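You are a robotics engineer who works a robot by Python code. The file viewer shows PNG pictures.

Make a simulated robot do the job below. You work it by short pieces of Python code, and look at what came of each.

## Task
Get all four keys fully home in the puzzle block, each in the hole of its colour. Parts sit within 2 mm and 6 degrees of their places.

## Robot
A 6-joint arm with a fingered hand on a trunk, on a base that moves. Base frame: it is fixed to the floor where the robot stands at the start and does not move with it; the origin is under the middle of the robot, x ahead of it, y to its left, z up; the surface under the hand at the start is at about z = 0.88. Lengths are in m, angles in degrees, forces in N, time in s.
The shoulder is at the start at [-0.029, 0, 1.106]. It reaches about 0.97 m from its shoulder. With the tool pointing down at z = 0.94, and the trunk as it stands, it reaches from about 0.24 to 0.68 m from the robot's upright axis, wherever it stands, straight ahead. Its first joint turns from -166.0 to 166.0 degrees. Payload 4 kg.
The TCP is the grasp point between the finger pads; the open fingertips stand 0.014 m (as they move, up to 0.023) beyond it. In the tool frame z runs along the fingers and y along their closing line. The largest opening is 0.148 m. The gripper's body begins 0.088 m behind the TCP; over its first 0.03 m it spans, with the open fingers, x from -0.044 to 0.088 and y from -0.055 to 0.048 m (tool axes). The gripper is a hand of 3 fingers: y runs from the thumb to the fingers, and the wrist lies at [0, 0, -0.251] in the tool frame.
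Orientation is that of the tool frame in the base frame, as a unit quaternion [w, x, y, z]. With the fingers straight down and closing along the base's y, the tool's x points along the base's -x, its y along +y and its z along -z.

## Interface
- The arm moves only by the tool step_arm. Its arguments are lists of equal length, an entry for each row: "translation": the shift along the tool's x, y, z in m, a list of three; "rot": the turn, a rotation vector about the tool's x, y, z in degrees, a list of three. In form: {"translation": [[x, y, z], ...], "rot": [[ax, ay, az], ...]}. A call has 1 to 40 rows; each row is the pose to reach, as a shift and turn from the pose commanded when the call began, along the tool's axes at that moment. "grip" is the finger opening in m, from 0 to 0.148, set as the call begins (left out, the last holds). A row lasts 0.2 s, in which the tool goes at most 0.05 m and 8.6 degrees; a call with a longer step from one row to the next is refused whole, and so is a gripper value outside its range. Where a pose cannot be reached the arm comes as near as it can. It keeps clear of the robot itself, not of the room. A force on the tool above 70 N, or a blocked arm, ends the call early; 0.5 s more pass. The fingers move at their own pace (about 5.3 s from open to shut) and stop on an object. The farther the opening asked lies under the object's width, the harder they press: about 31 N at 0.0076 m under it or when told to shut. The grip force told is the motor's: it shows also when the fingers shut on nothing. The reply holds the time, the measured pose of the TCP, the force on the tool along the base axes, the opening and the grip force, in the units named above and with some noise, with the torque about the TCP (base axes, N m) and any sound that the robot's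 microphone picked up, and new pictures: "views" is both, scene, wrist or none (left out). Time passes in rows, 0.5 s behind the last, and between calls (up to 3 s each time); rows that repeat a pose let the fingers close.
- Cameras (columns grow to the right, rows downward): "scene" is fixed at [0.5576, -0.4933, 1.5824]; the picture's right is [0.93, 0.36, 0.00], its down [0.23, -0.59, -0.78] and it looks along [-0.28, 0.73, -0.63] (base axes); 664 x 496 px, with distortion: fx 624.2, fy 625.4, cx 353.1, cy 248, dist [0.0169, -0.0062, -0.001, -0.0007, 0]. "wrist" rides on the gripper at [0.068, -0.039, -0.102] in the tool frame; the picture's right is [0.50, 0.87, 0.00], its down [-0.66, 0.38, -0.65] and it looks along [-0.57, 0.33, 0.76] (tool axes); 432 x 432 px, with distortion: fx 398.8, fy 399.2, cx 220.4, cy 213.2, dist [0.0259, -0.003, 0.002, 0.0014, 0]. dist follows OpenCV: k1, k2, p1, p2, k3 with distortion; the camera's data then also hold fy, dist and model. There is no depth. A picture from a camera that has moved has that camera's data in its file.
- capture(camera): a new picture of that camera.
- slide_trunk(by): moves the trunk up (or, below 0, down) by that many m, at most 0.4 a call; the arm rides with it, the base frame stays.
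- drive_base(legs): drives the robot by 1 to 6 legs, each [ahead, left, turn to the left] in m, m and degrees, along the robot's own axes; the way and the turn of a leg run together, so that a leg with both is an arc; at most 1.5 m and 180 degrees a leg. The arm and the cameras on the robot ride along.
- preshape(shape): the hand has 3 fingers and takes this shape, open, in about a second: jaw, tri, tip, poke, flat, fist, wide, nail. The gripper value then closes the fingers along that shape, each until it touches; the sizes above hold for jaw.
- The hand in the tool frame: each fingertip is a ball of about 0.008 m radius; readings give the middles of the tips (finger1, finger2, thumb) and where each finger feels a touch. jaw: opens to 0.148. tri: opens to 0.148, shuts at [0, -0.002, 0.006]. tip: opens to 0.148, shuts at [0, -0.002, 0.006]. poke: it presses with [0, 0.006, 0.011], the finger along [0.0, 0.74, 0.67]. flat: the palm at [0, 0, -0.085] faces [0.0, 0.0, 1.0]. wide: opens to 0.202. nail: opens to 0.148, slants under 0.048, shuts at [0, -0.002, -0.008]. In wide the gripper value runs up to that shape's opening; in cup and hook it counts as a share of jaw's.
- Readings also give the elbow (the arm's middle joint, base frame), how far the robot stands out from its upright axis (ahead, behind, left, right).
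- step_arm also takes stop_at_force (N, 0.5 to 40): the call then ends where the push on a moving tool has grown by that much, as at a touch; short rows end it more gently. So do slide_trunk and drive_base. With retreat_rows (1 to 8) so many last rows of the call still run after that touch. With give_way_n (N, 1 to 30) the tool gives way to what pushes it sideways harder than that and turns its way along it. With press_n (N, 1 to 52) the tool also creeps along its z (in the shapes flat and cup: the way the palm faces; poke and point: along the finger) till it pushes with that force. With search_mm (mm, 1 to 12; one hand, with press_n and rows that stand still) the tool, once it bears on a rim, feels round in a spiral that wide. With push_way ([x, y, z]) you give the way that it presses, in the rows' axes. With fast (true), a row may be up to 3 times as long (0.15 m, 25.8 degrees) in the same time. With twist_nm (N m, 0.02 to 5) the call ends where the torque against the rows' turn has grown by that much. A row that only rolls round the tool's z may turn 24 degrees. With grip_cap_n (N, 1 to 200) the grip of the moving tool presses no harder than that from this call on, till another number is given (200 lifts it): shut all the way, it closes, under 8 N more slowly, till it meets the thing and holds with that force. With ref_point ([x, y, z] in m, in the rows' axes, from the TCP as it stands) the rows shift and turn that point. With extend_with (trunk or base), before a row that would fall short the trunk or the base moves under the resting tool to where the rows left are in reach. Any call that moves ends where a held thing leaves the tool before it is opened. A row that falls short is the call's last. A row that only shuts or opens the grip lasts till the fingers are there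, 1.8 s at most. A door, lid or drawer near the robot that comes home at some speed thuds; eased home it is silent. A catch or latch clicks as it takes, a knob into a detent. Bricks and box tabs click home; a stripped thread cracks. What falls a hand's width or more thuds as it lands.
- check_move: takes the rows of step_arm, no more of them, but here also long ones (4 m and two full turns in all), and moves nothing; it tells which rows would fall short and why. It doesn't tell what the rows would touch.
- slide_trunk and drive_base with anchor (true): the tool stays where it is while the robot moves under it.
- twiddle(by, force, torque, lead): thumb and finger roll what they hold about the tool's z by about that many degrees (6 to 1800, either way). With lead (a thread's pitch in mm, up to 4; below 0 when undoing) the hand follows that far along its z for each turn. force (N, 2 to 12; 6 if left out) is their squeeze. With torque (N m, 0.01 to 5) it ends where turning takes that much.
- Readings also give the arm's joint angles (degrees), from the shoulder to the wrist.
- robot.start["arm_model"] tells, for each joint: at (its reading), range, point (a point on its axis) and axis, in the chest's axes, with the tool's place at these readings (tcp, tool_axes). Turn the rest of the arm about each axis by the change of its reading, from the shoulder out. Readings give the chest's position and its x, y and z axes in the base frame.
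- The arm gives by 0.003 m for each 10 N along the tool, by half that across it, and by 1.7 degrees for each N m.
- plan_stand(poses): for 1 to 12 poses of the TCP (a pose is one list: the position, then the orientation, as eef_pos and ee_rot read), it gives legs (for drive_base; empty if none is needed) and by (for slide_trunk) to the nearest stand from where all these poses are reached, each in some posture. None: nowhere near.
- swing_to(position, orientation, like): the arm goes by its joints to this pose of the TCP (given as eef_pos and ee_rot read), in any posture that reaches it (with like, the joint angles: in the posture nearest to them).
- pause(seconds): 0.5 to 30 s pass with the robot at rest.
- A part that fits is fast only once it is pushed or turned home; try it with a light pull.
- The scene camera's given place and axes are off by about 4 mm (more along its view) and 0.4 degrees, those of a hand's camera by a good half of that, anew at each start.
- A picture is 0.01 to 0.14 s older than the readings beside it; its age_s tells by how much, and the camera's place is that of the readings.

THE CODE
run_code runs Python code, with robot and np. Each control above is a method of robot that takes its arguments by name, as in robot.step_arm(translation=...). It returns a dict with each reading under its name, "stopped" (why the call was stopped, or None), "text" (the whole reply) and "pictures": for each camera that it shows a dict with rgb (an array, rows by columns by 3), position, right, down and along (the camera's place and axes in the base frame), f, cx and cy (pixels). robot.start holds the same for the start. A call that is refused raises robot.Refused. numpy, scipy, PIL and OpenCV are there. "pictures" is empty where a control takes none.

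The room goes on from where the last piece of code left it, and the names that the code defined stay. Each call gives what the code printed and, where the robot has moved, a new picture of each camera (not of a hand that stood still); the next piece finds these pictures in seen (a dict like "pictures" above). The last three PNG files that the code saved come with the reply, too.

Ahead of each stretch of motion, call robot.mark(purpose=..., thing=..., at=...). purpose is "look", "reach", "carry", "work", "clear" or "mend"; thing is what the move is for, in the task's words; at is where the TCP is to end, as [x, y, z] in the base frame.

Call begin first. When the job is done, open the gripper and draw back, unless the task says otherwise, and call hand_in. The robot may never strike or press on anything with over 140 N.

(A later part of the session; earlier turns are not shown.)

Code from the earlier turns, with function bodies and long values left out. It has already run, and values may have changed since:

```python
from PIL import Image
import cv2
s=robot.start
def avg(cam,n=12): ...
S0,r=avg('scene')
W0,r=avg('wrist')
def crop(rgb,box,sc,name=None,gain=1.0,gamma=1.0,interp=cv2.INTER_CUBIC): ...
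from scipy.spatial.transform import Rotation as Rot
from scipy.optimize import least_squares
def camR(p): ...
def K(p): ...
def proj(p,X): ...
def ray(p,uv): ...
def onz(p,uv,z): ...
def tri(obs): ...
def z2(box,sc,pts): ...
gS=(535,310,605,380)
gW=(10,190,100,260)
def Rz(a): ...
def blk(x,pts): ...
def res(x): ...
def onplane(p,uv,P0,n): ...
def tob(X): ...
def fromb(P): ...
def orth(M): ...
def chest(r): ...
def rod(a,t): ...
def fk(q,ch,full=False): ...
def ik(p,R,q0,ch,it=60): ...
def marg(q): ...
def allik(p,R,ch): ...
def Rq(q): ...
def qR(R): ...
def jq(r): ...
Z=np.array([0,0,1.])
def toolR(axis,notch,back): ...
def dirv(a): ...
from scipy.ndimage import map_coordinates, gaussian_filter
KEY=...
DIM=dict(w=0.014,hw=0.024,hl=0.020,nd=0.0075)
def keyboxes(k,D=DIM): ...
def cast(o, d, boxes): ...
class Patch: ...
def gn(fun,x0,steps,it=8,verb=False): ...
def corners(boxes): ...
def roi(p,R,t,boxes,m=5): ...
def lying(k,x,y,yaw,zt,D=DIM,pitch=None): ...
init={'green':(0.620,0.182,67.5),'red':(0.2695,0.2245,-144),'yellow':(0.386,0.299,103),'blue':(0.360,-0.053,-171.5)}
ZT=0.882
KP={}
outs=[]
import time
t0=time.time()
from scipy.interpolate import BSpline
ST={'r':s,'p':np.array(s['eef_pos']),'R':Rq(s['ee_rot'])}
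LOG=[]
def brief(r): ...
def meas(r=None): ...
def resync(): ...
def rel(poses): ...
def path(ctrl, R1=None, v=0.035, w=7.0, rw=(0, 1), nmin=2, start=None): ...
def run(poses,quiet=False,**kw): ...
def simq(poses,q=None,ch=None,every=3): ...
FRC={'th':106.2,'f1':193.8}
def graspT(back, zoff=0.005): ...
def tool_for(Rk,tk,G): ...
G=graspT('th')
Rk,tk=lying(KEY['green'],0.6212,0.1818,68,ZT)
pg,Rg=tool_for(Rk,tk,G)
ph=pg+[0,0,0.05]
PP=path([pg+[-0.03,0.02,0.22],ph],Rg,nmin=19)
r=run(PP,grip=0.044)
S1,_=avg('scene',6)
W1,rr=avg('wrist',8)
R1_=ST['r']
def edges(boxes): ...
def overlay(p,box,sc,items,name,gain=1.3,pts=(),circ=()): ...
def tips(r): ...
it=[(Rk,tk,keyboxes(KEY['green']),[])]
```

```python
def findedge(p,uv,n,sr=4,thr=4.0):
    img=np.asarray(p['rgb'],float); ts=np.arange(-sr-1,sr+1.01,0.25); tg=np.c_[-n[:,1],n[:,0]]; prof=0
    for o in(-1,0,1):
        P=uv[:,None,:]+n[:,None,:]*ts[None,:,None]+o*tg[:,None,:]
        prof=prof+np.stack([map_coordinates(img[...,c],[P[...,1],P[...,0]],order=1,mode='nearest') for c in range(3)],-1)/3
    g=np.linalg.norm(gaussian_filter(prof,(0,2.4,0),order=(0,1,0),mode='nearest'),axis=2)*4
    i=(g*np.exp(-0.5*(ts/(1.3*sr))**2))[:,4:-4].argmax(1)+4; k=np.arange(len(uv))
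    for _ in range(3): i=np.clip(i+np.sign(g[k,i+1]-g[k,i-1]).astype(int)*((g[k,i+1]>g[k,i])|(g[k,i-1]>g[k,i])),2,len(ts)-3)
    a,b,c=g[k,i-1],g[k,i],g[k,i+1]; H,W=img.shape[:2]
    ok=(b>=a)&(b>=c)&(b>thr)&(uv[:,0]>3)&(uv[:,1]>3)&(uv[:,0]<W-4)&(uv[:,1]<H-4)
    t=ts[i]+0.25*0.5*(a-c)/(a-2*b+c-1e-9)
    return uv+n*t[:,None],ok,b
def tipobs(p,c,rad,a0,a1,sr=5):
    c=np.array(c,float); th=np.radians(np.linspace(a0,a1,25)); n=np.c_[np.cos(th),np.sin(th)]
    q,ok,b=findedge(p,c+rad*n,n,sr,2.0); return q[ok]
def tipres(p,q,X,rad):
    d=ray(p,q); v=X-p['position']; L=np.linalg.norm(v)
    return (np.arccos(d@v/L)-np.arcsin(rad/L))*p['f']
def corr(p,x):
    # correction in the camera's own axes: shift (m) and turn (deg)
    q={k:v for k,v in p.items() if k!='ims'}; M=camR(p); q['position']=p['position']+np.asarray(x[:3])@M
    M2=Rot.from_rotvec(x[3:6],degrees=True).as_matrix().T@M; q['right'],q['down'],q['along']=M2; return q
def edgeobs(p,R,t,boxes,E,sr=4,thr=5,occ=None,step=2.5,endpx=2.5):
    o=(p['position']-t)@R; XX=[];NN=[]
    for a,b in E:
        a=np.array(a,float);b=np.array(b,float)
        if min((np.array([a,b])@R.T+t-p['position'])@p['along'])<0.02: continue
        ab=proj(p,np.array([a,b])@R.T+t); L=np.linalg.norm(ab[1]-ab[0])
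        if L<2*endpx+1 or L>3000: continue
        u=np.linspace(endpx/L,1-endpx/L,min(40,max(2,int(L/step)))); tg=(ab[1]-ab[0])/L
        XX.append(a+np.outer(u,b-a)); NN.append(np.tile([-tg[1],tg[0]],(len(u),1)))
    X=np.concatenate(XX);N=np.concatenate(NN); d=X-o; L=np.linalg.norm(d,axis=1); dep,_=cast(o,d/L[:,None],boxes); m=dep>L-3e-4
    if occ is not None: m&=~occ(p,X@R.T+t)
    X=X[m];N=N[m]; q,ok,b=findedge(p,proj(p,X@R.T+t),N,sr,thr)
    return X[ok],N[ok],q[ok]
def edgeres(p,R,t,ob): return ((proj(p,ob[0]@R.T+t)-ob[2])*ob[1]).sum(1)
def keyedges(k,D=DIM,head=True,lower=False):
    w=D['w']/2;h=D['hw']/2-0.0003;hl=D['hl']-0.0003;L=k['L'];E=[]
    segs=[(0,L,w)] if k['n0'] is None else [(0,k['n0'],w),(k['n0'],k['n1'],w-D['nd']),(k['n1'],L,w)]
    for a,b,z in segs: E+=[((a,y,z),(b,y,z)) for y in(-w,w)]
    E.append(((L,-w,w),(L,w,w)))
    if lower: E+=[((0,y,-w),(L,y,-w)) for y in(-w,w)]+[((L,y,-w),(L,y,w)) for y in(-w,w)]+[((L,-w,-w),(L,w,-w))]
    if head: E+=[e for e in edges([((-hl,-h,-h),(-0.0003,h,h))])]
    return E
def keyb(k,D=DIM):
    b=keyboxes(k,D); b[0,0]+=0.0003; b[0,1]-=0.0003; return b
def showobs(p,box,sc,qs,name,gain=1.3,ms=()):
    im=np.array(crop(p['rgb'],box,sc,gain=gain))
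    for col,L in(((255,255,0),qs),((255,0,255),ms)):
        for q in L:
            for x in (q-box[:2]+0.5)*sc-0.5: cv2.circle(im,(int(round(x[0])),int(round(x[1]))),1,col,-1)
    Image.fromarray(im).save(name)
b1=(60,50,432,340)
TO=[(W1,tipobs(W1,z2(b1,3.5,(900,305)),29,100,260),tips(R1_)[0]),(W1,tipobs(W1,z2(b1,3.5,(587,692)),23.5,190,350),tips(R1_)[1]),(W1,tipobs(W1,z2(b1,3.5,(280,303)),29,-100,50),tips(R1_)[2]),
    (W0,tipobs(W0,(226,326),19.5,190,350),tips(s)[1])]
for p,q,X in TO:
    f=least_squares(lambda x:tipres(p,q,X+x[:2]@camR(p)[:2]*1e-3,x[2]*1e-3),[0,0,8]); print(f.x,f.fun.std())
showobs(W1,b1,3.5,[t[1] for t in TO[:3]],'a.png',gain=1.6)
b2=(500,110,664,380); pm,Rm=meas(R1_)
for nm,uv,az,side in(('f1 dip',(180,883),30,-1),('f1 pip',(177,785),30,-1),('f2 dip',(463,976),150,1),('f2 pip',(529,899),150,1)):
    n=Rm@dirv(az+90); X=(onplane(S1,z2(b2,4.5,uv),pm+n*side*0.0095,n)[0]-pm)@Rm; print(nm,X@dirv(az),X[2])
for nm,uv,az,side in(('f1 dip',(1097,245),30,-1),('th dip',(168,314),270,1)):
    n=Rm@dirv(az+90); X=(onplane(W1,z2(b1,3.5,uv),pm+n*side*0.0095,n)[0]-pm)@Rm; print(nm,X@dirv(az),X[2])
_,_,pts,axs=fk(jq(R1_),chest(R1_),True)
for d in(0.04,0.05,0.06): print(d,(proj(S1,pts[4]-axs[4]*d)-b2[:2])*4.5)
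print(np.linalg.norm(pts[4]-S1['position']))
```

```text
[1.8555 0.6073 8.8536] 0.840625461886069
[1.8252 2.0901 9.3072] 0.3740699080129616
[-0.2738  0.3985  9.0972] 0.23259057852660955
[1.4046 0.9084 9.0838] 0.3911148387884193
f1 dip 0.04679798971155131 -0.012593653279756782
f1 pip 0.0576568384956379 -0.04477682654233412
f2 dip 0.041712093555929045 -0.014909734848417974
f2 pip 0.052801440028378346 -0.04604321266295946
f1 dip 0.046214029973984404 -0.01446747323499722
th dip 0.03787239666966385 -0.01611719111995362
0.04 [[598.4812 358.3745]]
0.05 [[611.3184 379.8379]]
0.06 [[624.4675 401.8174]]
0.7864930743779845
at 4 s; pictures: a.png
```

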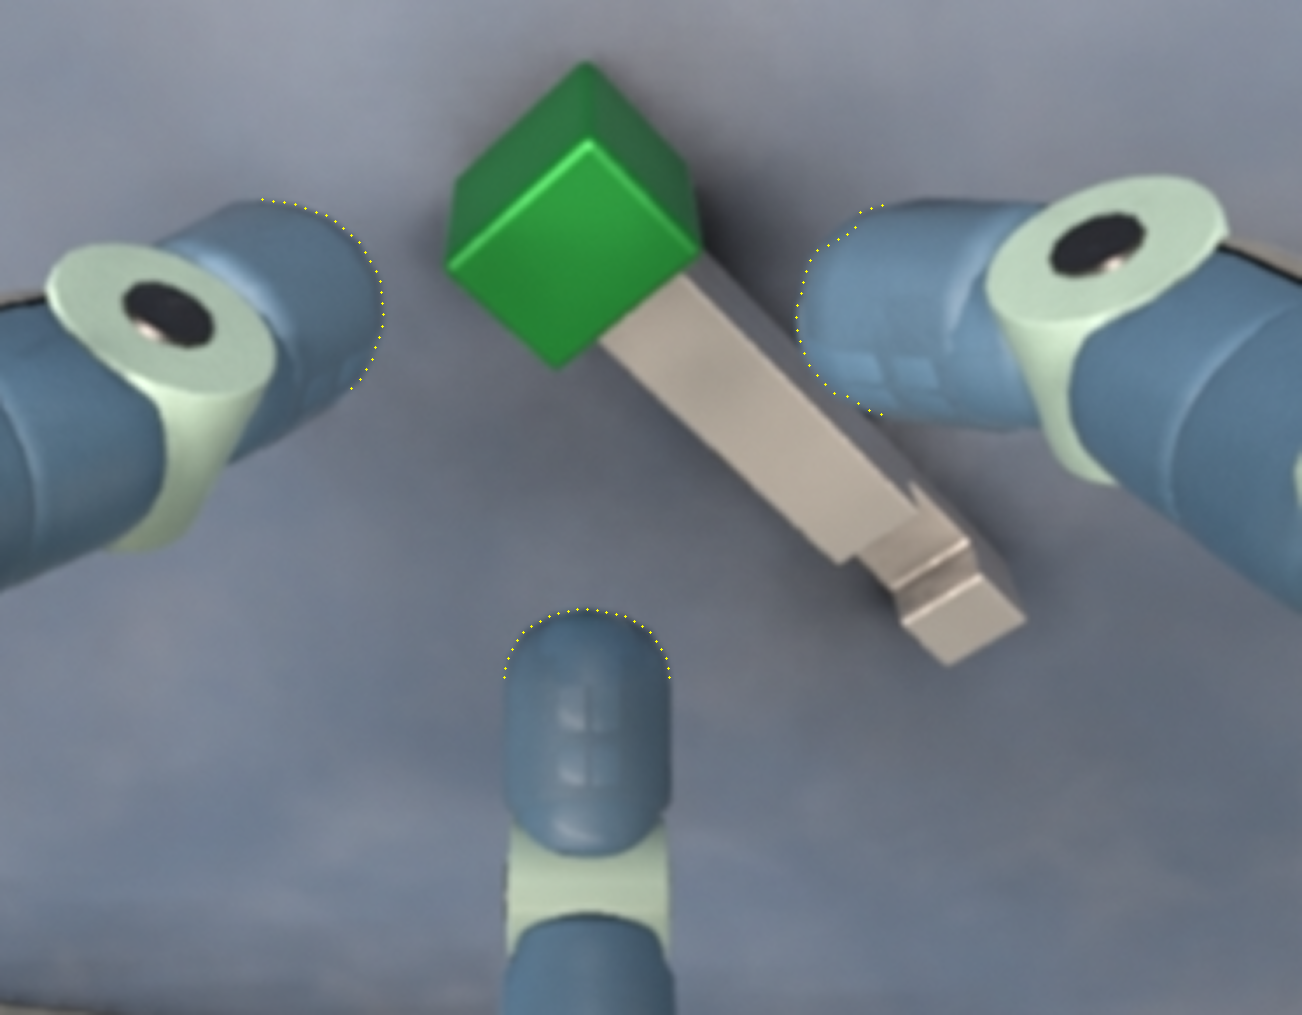

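```python
CW=np.array([-0.0012,-0.0008,0,0,0,0.]); CS=np.zeros(6)
def fingers(r):
    p,R=meas(r); out=[]
    for tp,az in zip(r['fingertips'],(30,150,270)):
        e=dirv(az); rt=np.array(tp)@e
        dip=np.interp(rt,[0.008,0.03,0.082],[0.025,0.043,0.083]); pip=np.interp(rt,[0.008,0.03,0.082],[0.044,0.055,0.067])
        out.append(np.array([tp,e*dip+[0,0,np.interp(rt,[.008,.03,.082],[-.011,-.0145,-.018])],e*pip+[0,0,np.interp(rt,[.008,.03,.082],[-.04,-.045,-.05])],e*0.036+[0,0,-0.095]])@R.T+p)
    return out
def fpts(r): return np.concatenate([np.linspace(f[i],f[i+1],12) for f in fingers(r) for i in range(3)])
def occl(r,rad=0.0112):
    C=fpts(r)
    def f(p,X):
        d=X-p['position']; L=np.linalg.norm(d,axis=1); d=d/L[:,None]; v=C-p['position']; t=d@v.T
        dist=np.sqrt(np.maximum((v**2).sum(1)[None]-t**2,0)); return ((dist<rad)&(t<L[:,None]+0.004)).any(1)
    return f
k=KEY['green']
def un(x):
    kk=dict(k,L=x[4]); D=dict(DIM,w=x[5],hw=x[6],hl=x[7],nd=x[8]); return (*lying(kk,x[0],x[1],x[2],x[3],D),kk,D)
x=np.array([0.6215,0.180,68,ZT,0.078,.014,.024,.02,.0075])
Wc=corr(W1,CW)
# corner picks in the close wrist view, as a start
def cpts(kk,D):
    w=D['w']/2;h=D['hw']/2-0.0004;hl=D['hl']-0.0004
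    return np.array([(kk['L'],w,w),(kk['L'],-w,w),(-hl,h,h),(-hl,-h,h),(-.0004,-h,h),(-.0004,h,h),(-hl,h,-h)])
cp=z2(b1,3.5,[(1026,618),(948,666),(589,141),(445,266),(557,372),(700,253),(587,60)])
def rs(y):
    R,t,kk,D=un(np.r_[y,x[4:]]); return (proj(Wc,cpts(kk,D)@R.T+t)-cp).ravel()
f=least_squares(rs,x[:4],x_scale=[1e-3,1e-3,1,1e-3]); print(f.x,f.fun.round(1)); x[:4]=f.x
for zt in(0.878,0.880,0.882,0.884):
    def rs(y):
        R,t,kk,D=un(np.r_[y[:3],zt,y[3:],.0075]); return (proj(Wc,cpts(kk,D)@R.T+t)-cp).ravel()
    f=least_squares(rs,np.r_[x[:3],x[4:8]],x_scale=[1e-3,1e-3,1,1e-3,1e-3,1e-3,1e-3]); R,t,kk,D=un(np.r_[f.x[:3],zt,f.x[3:],.0075])
    print(zt,f.x,f.fun.std().round(2),'W0',(proj(corr(W0,CW),cpts(kk,D)[:4]@R.T+t)-z2(gW,12,[(908,665),(835,718),(232,232),(115,328)])).mean(0).round(2),
     'S',(proj(S0,cpts(kk,D)[:4]@R.T+t)-z2(gS,14,[(678,168),(792,228),(203,578),(405,700)])).mean(0).round(2))
    print('   notch',((onplane(Wc,z2(b1,3.5,[(838,564),(901,622),(983,574)]),t+R[:,2]*D['w']/2,R[:,2])-t)@R)[:,0])
```

```text
[ 0.623   0.1805 67.8316  0.8814] [ 0.2 -0.6 -1.1 -0.7  0.3 -0.9 -0.8  1.6  0.1  0.7  1.2  0.6  0.  -0.9]
0.878 [ 0.6244  0.181  67.7085  0.0807  0.0137  0.0238  0.02  ] 0.36 W0 [1.2  0.47] S [1.96 2.64]
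   notch [0.053  0.0685 0.0687]
0.88 [ 0.6236  0.1806 67.7075  0.0798  0.0136  0.0236  0.0198] 0.36 W0 [0.53 0.74] S [1.51 1.96]
   notch [0.0523 0.0677 0.068 ]
0.882 [ 0.6228  0.1802 67.7065  0.0789  0.0134  0.0233  0.0196] 0.36 W0 [-0.15  1.01] S [1.07 1.27]
   notch [0.0517 0.0669 0.0672]
0.884 [ 0.622   0.1799 67.7055  0.078   0.0133  0.023   0.0194] 0.36 W0 [-0.83  1.28] S [0.63 0.59]
   notch [0.0511 0.0662 0.0664]
at 4 s; pictures: none, as the robot has not moved
```

```python
DIM.update(w=0.0135,hw=0.0235,hl=0.020); KEY['green'].update(L=0.0793,n0=0.052,n1=0.0675); ZT=0.881
FRC={'th':107.,'f1':193.}
def graspT(back,zoff=0.0055):
    R=np.c_[[1,0,0],[0,-1,0],[0,0,-1]]@Rz(-FRC[back])
    return R,np.array([-0.008,-0.0006 if back=='th' else 0.0006,zoff])
def comp(p,R):
    # command that brings the measured pose to (p,R), given the present offset
    pm,Rm=meas(); return p-(pm-ST['p']),ST['R']@Rm.T@R
G=graspT('th'); Rk,tk=lying(KEY['green'],0.6232,0.1804,67.7,ZT); pg,Rg=tool_for(Rk,tk,G)
robot.mark(purpose='reach',thing='green key',at=pg.tolist())
pc,Rc=comp(pg,Rg)
r=run(path([pc+[0,0,0.025],pc],Rc,v=0.012)); print(pg)
W2,_=avg('wrist',4); R2_=r
overlay(corr(W2,CW),b1,3,[(Rk,tk,keyboxes(KEY['green']),[])],'a.png')
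```

```text
stopped: None; time_s: 6.1; eef_pos: [0.6207, 0.171, 0.8985]; ee_rot: [-0.012, 0.049, 0.998, -0.03]; contact_force: [-1.3, 0.2, -0.4]; wrist_torque: [-0.02, 0.02, 0.02]; finger_gap: 0.0447; grasp_force: 0.0; fingertips: [[0.026, 0.0158, 0.0066], [-0.0264, 0.015, 0.0062], [0.0004, -0.0295, 0.0059]]; joint angles: [-16.2, 54.0, 0.0, 50.5, -5.5, 69.8, -66.3]; joints allow a turn about the tool's z of: [230.0, -100.0]; robot x, y, heading: [0.0, 0.0003, 0.1]; chest position: [-0.0594, 0.0002, 1.1104]
  off target mm [ 0.8 -1.6 -0.2] deg [ 0.    0.33 -0.15]
[0.6209 0.1731 0.8987]
at 6 s; pictures: scene, wrist, a.png
```

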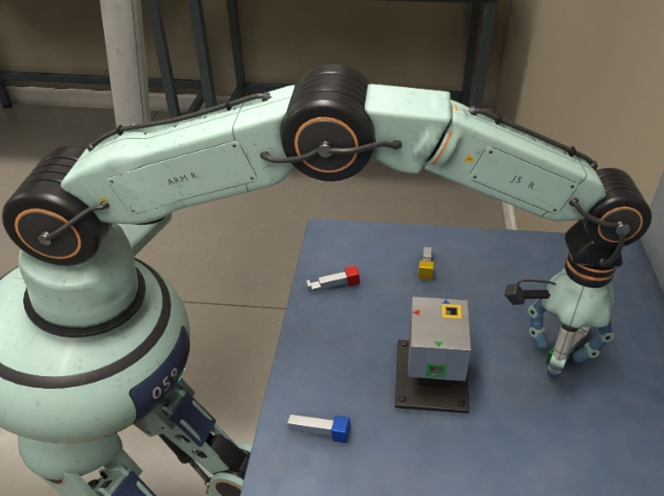

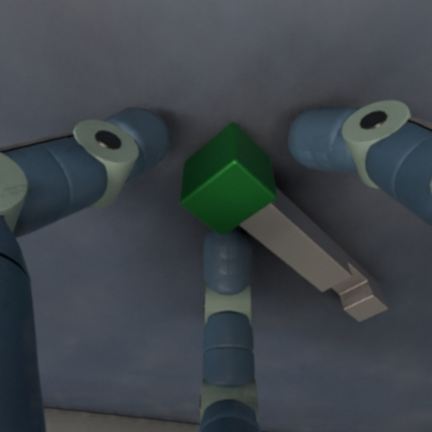

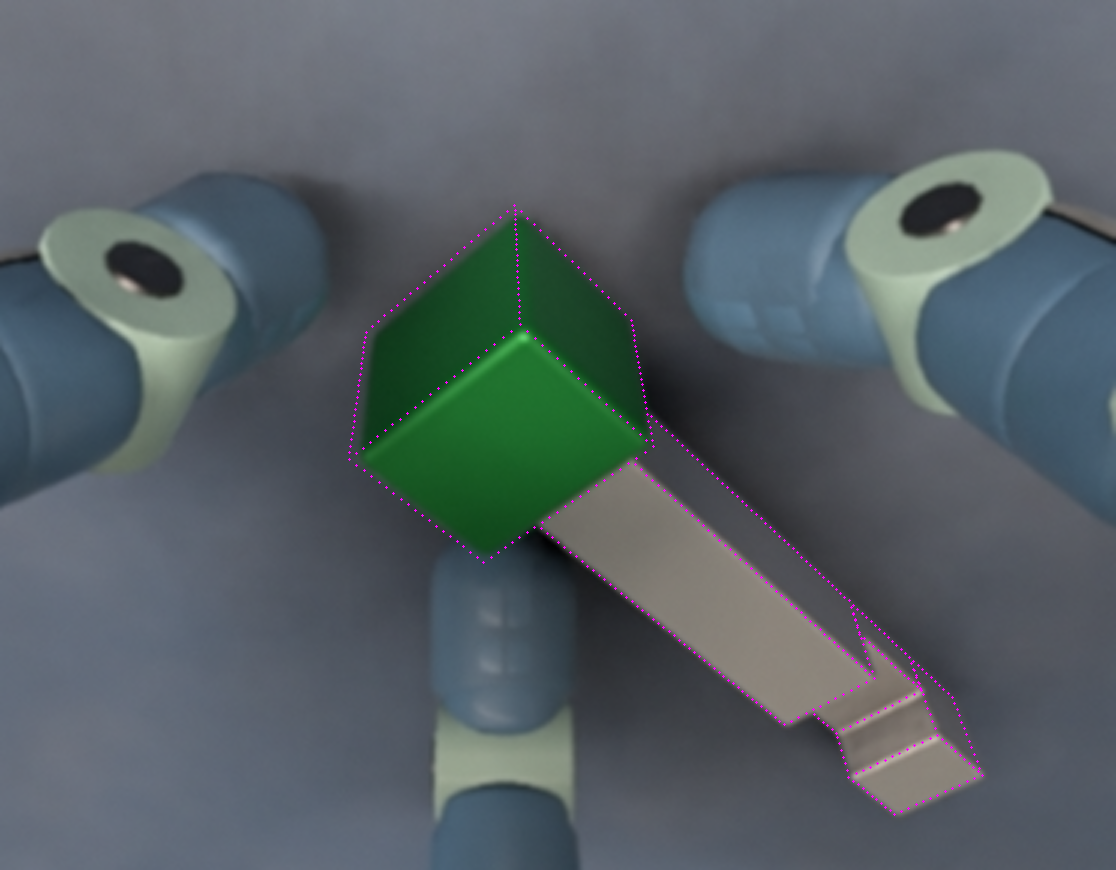

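```python
pc=ST['p']+[0.0001,0.0017,0]
r=run([(pc,ST['R'])]*6,grip=0.0,grip_cap_n=20)
W3,_=avg('wrist',4); R3_=r
overlay(corr(W3,CW),b1,3,[(Rk,tk,keyboxes(KEY['green']),[])],'a.png')
print((tips(r)-tk)@Rk); print(r['text'])
```

```text
stopped: None; time_s: 7.7; eef_pos: [0.6222, 0.1745, 0.8976]; ee_rot: [-0.012, 0.049, 0.998, -0.03]; contact_force: [0.2, 0.0, 0.6]; mean force: [0.09, -0.21, 0.08]; wrist_torque: [-0.04, 0.0, 0.01]; finger_gap: 0.0236; grasp_force: 19.8; fingertips: [[0.0154, 0.0078, 0.0055], [-0.0158, 0.0088, 0.0044], [0.0004, -0.0184, 0.0053]]; touch: [[0.01, 0.0076, 0.0045], [-0.0126, 0.0068, 0.0053], [-0.0006, -0.0129, 0.0057]]; joint angles: [-16.3, 54.3, 0.0, 49.8, -5.5, 70.2, -66.2]; joints allow a turn about the tool's z of: [230.0, -100.0]; robot x, y, heading: [0.0, 0.0003, 0.1]; chest position: [-0.0594, 0.0002, 1.1104]
  off target mm [ 2.2  0.2 -1.1] deg [ 0.    0.33 -0.15]
[[-0.0031  0.0157 -0.001 ]
 [ 0.0068 -0.0139  0.    ]
 [-0.0239 -0.0062 -0.0008]]
time_s: 7.7
eef_pos: [0.6222, 0.1745, 0.8976]
ee_rot: [-0.012, 0.049, 0.998, -0.03]
contact_force: [0.2, 0.0, 0.6]
mean force: [0.09, -0.21, 0.08]
wrist_torque: [-0.04, 0.0, 0.01]
finger_gap: 0.0236
grasp_force: 19.8
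shape: jaw
fingertips: [[0.0154, 0.0078, 0.0055], [-0.0158, 0.0088, 0.0044], [0.0004, -0.0184, 0.0053]]
touch: [[0.01, 0.0076, 0.0045], [-0.0126, 0.0068, 0.0053], [-0.0006, -0.0129, 0.0057]]
joint angles: [-16.3, 54.3, 0.0, 49.8, -5.5, 70.2, -66.2]
elbow: [0.3097, 0.0914, 1.2451]
joints allow a turn about the tool's z of: [230.0, -100.0]
trunk travel left (down, up): [-0.257, 0.059]
robot x, y, heading: [0.0, 0.0003, 0.1]
stands out: [0.681, 0.289, 0.339, 0.26]
chest position: [-0.0594, 0.0002, 1.1104]
chest axes: [[0.9889, 0.0, -0.1486], [0.0, 1.0, 0.0], [0.1486, 0.0, 0.9889]]
at 8 s; pictures: scene, wrist, a.png
```

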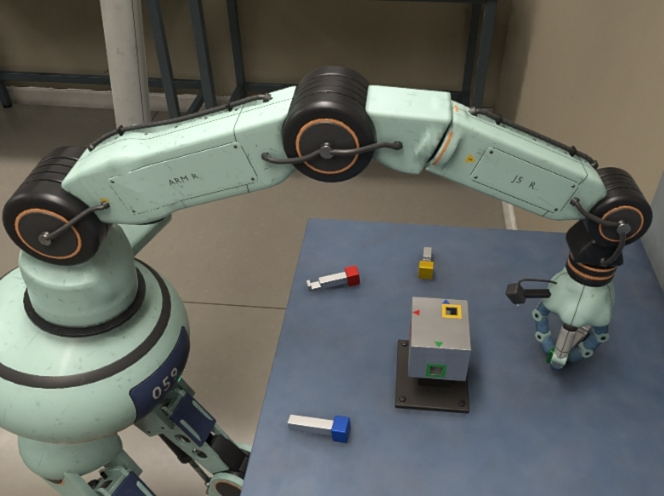

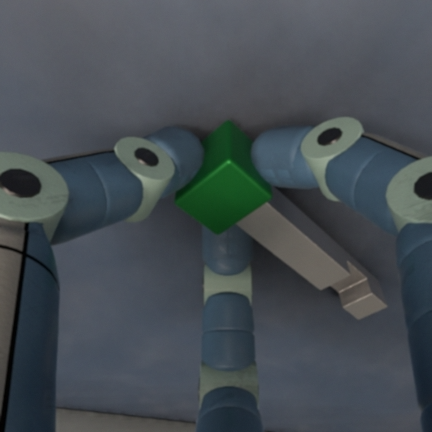

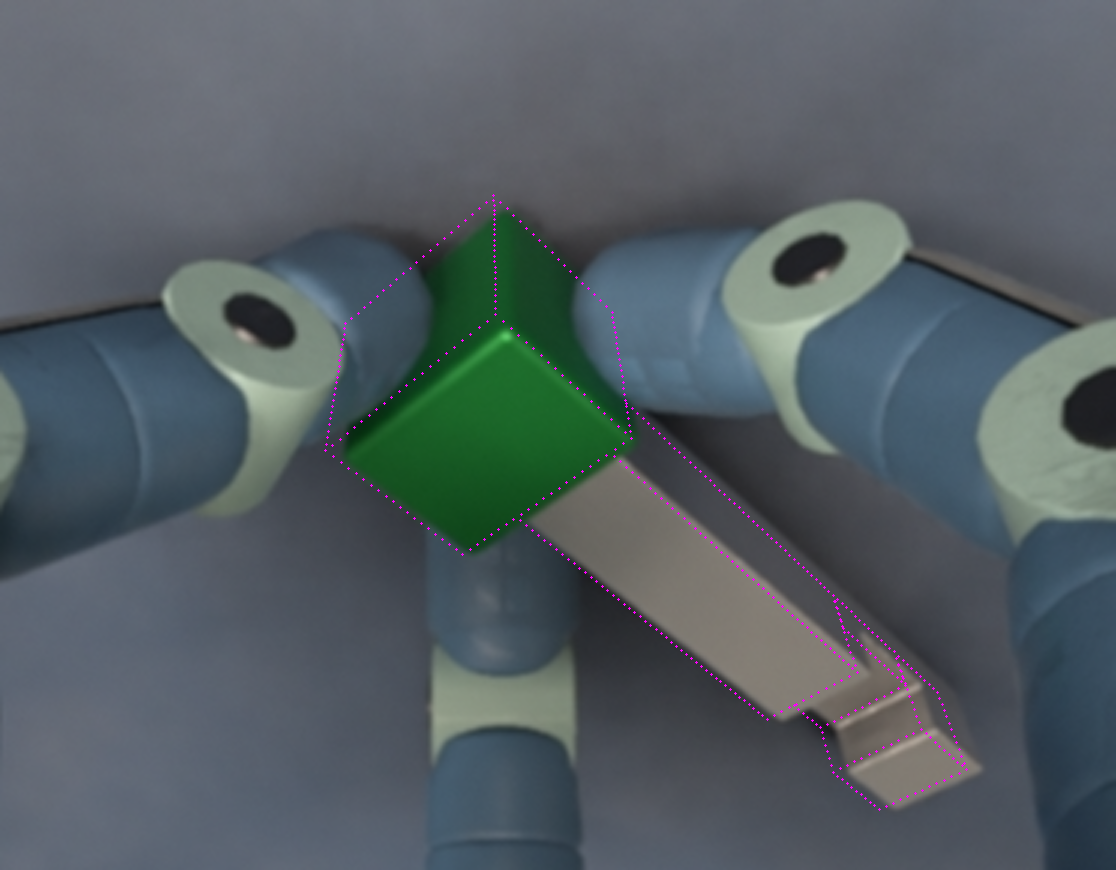

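```python
def toolcam(p,r=None):
    # wrist picture with its camera given in the tool frame
    q={k:v for k,v in p.items() if k!='ims'}; q.update(TC); return corr(q,CW)
pm,Rm=meas(s); 
for W,rr in((W0,s),(W1,R1_),(W2,R2_),(W3,R3_)):
    pm,Rm=meas(rr); print((W['position']-pm)@Rm,(camR(W)@Rm).ravel())
Ms=orth(np.mean([camR(W)@meas(rr)[1] for W,rr in((W0,s),(W1,R1_),(W2,R2_),(W3,R3_))],0))
TC=dict(position=np.mean([(W['position']-meas(rr)[0])@meas(rr)[1] for W,rr in((W0,s),(W1,R1_),(W2,R2_),(W3,R3_))],0),right=Ms[0],down=Ms[1],along=Ms[2])
def intool(r): return dict(r,eef_pos=[0,0,0],ee_rot=[1,0,0,0])
def upd(R,t,x): return R@Rot.from_rotvec(x[3:6],degrees=True).as_matrix(),t+R@(np.asarray(x[:3])*1e-3)
def fitpose(views,R0,t0,boxes,E,prior=(3,3,3,3,3,3),srs=(6,4,2.5,2),thr=4):
    x=np.zeros(6)
    for sr in srs:
        R,t=upd(R0,t0,x); obs=[edgeobs(p,R,t,boxes,E,sr=sr,occ=oc,thr=thr) for p,oc in views]
        f=least_squares(lambda x:np.concatenate([edgeres(p,*upd(R0,t0,x),ob) for (p,_),ob in zip(views,obs)]+[np.repeat(x/np.array(prior),16)/4]),x,loss='soft_l1',f_scale=0.5); x=f.x
    return (*upd(R0,t0,x),x,obs,f)
def inhand(name,W,r,H0,png='a.png',prior=(2,2,2,2,2,2),box=(150,100,432,350),**kw):
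    k=KEY[name]; p=toolcam(W)
    R,t,x,obs,f=fitpose([(p,occl(intool(r)))],*H0,keyb(k),keyedges(k),prior,**kw)
    print('in hand: change mm/deg',x.round(2),'n',len(obs[0][0]),'med',np.median(np.abs(f.fun)).round(2))
    if png: showobs(p,box,4,[obs[0][2]],png,gain=1.6,ms=[proj(p,obs[0][0]@R.T+t)])
    return R,t
def Hof(G): return G[0].T,-G[0].T@G[1]
H=inhand('green',W3,R3_,Hof(G))
BD=dict(U=0.075,V=0.090,H=0.060)
Cb=np.array([0.459,0.0837,0.991]); Rb=Rz(15.9); U_=Rb[:,0]; V_=Rb[:,1]
HOLE={'green':np.array([-0.0025,-0.045,-0.0437]),'red':np.array([-0.0375,0.015,-0.0367]),'yellow':np.array([0.0155,0.022,0]),'blue':np.array([0.0085,0.045,-0.014])}
def keyhome(n,back=0):
    a,no={'green':(V_,Z),'red':(U_,V_),'yellow':(-Z,-U_),'blue':(-V_,Z)}[n]
    return np.c_[a,np.cross(no,a),no],fromb(HOLE[n])[0]-a*back
def tool_at(Rk,tk,H):
    R=Rk@H[0].T; return tk-R@H[1],R
def boxdist(X,R,t,boxes):
    Y=(X-t)@R; return np.min([np.linalg.norm(np.maximum(np.maximum(lo-Y,Y-hi),0),axis=1) for lo,hi in boxes],0)
def blockboxes(): return np.array([((-BD['U']/2,-BD['V']/2,-BD['H']),(BD['U']/2,BD['V']/2,0))])
WK={n:lying(KEY[n],KP[n,'S'][0]+0.0012,KP[n,'S'][1]-0.0012,KP[n,'S'][2],ZT) for n in('red','yellow','blue')}
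def handpts(rt):
    F=fpts(intool(dict(fingertips=[dirv(a)*rt+[0,0,.006] for a in(30,150,270)])))
    cam=dirv(-30)
    P=np.r_[F,[dirv(a)*0.03+[0,0,z] for a in(30,150,270) for z in(-.105,-.125)],[cam*0.088+[0,0,-.113]],[[0,0,z] for z in(-.16,-.19,-.22)],[[0,0,-.251]]]
    rad=np.r_[np.tile(np.r_[np.linspace(.008,.0105,12),[.011]*24],3),[.021]*6,.02,[.036,.042,.045],.062]
    return P,rad
def clear(poses,rt,held=None,H=None,skip=()):
    P,rad=handpts(rt); out={}
    obst={'block':(Rb,Cb,np.r_[blockboxes(),[((-.05,-.06,-.11),(.05,.06,-.099))]])}
    obst.update({n:(*WK[n],keyboxes(KEY[n])) for n in WK if n!=held and n not in skip})
    for i,(p,R) in enumerate(poses):
        sets=[('hand',P@R.T+p,rad)]
        if held: sets.append(('key',(corners(keyboxes(KEY[held]))@H[0].T+H[1])@R.T+p,0))
        for nm,X,rd in sets:
            ds={o:boxdist(X,*b)-rd for o,b in obst.items()}; ds['table']=X[:,2]-rd-ZT
            for o,d in ds.items():
                if d.min()*1e3<out.get(nm+'-'+o,(60,))[0]: out[nm+'-'+o]=(round(float(d.min())*1e3,1),i,int(d.argmin()))
    print('clearance mm,row,pt',out)
pe,Re=tool_at(*keyhome('green',KEY['green']['L']+0.014),H)
eb=tob(pe); p0b=tob(ST['p']); print(eb,p0b)
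PP=path([ST['p']+[0,0,0.06],fromb([0.17,-0.13,eb[2]+0.01])[0],fromb([0.02,-0.185,eb[2]])[0],pe],Re,v=0.028,rw=(0.12,0.9))
simq(PP); clear(PP,0.018,'green',H)
```

```text
[ 0.0662 -0.0394 -0.0999] [ 0.4995  0.8663  0.0012 -0.6555  0.3788 -0.6533 -0.5664  0.3255  0.7571]
[ 0.0662 -0.0389 -0.1006] [ 0.4979  0.8672  0.0011 -0.6552  0.377  -0.6547 -0.5682  0.3253  0.7559]
[ 0.0666 -0.038  -0.1014] [ 0.4989  0.8666  0.0001 -0.6557  0.3776 -0.6538 -0.5666  0.3262  0.7567]
[ 0.0679 -0.0392 -0.1021] [ 0.4999  0.8661 -0.0004 -0.6554  0.378  -0.6538 -0.5661  0.3271  0.7566]
in hand: change mm/deg [-0.28  0.46  0.79  0.38  0.24  1.06] n 235 med 0.16
[-0.0016 -0.1461 -0.039 ] [ 0.1797  0.0431 -0.0923]
0 [0.62  0.174 0.908] [-16.  53.  51.  -6.  70. -66.] dq 1 e 0.0
3 [0.627 0.123 0.952] [-12.  49.  52.  -5.  73. -76.] dq 5 e 0.0
6 [0.622 0.044 0.959] [ -5.  44.  59.  -3.  69. -94.] dq 6 e 0.0
9 [ 0.588 -0.027  0.957] [   2.   37.   73.   -1.   61. -113.] dq 6 e 0.0
12 [ 0.522 -0.067  0.953] [   7.   29.   90.    2.   53. -130.] dq 6 e 0.0
14 [ 0.497 -0.057  0.952] [   7.   25.   96.    2.   50. -130.] dq 2 e 0.0
margin 41.89905547191134
clearance mm,row,pt {'hand-block': (48.0, 0, 114), 'hand-table': (12.0, 0, 36), 'key-table': (9.5, 0, 28), 'key-block': (14.0, 14, 29)}
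at 8 s; pictures: a.png
```

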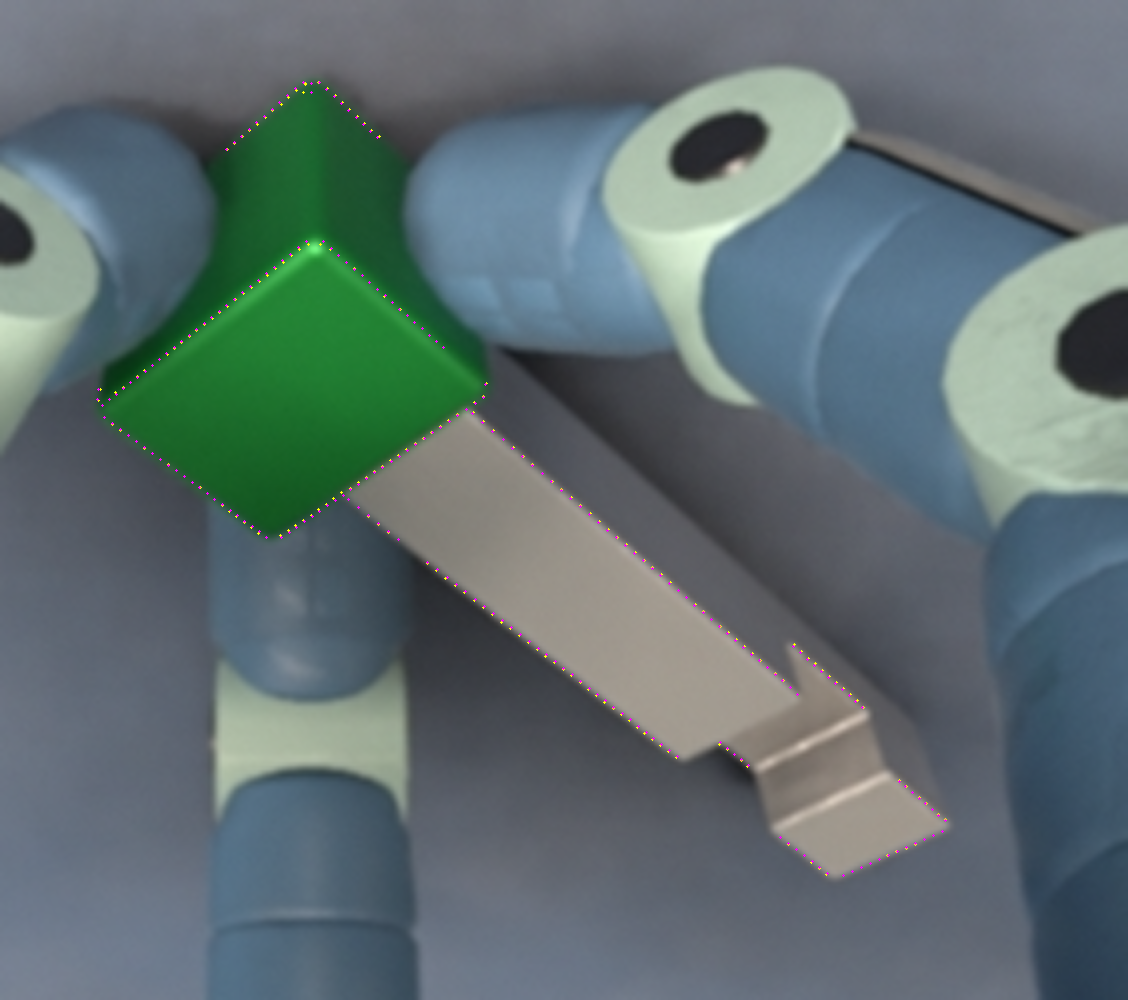

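```python
TC['position']=np.array([0.0678,-0.0391,-0.1018])
TO=[(W1,TO[0][1],R1_['fingertips'][0]),(W1,TO[1][1],R1_['fingertips'][1]),(W1,TO[2][1],R1_['fingertips'][2]),(W0,TO[3][1],s['fingertips'][1])]
CW=np.zeros(6)
for p,q,X in TO:
    p=toolcam(p); f=least_squares(lambda x:tipres(p,q,np.array(X)+x[:2]@camR(p)[:2]*1e-3,x[2]*1e-3),[0,0,8]); print(f.x,f.fun.std())
def tpose(W):
    R=camR(W).T@Ms; return W['position']-R@TC['position'],R
print(tpose(W3)[0]-ST['p'])
CW=np.array([-0.0006,-0.0007,0,0,0,0.])
H=inhand('green',W3,R3_,H,png=None)
ST['p'],ST['R']=tpose(W3)
pe,Re=tool_at(*keyhome('green',KEY['green']['L']+0.014),H); eb=tob(pe)
PP=path([ST['p']+[0,0,0.07],fromb([0.17,-0.13,eb[2]+0.01])[0],fromb([0.02,-0.185,eb[2]])[0],pe],Re,v=0.025,rw=(0.12,0.9))
clear(PP,0.018,'green',H)
robot.mark(purpose='carry',thing='green key',at=pe.tolist())
r=run(PP)
W4,_=avg('wrist',8); S4,_=avg('scene',6); R4_=r; print(tpose(W4)[0]-pe)
def frames():
    E=[]
    for n,(a,b) in {'green':(0,2),'red':(1,2),'yellow':(0,1),'blue':(0,2)}.items():
        for h in(FI/2,FO/2):
            ea,eb=np.eye(3)[a]*h,np.eye(3)[b]*h; c=HOLE[n]; nn=np.eye(3)[3-a-b]*(1 if n in('yellow','blue') else -1)*FT
            Q=[c+nn+ea+eb,c+nn+ea-eb,c+nn-ea-eb,c+nn-ea+eb]; E+=[(Q[i-1],Q[i]) for i in range(4)]
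    return E
FI,FO,FT=0.0155,0.0255,0.0002
overlay(corr(W4,CW),(150,100,432,432),3.5,[(Rb,Cb,blockboxes(),frames())],'b.png',gain=1.6)
H4=inhand('green',W4,R4_,H)
```

```text
[ 3.1005 -0.2952  8.994 ] 0.8406254618821355
[2.6951 1.6932 9.4217] 0.37406990800529655
[ 0.1228 -0.4612  9.2372] 0.23259057851315573
[2.4913 2.0408 9.1976] 0.3911148388025295
[ 0.002   0.0002 -0.0008]
in hand: change mm/deg [-0.02  1.35  0.82 -0.01 -0.02  0.  ] n 228 med 0.17
clearance mm,row,pt {'hand-block': (49.7, 0, 114), 'hand-table': (9.9, 0, 36), 'key-table': (8.2, 0, 28), 'key-block': (14.0, 16, 28)}
stopped: None; time_s: 11.6; eef_pos: [0.4974, -0.0575, 0.9501]; ee_rot: [0.006, -0.274, 0.962, -0.001]; contact_force: [0.1, -0.8, -1.3]; wrist_torque: [-0.03, 0.0, 0.01]; finger_gap: 0.0238; grasp_force: 20.1; fingertips: [[0.0145, 0.0085, 0.0051], [-0.0158, 0.0088, 0.0044], [0.0004, -0.0184, 0.0053]]; touch: [[0.0104, 0.0075, 0.0044], [-0.0131, 0.0073, 0.0046], [-0.0009, -0.0131, 0.0053]]; joint angles: [6.6, 25.2, 0.0, 96.7, 1.5, 48.9, -129.3]; joints allow a turn about the tool's z of: [300.0, -40.0]; robot x, y, heading: [0.0, 0.0003, 0.1]; chest position: [-0.0593, 0.0002, 1.1104]
  off target mm [-1.4 -0.7 -1.1] deg [-0.24 -0.4  -0.04]
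[ 0.0006 -0.0022 -0.0014]
in hand: change mm/deg [ 0.18 -0.08  0.05  0.95  0.32 -0.48] n 229 med 0.19
at 12 s; pictures: scene, wrist, b.png, a.png
```

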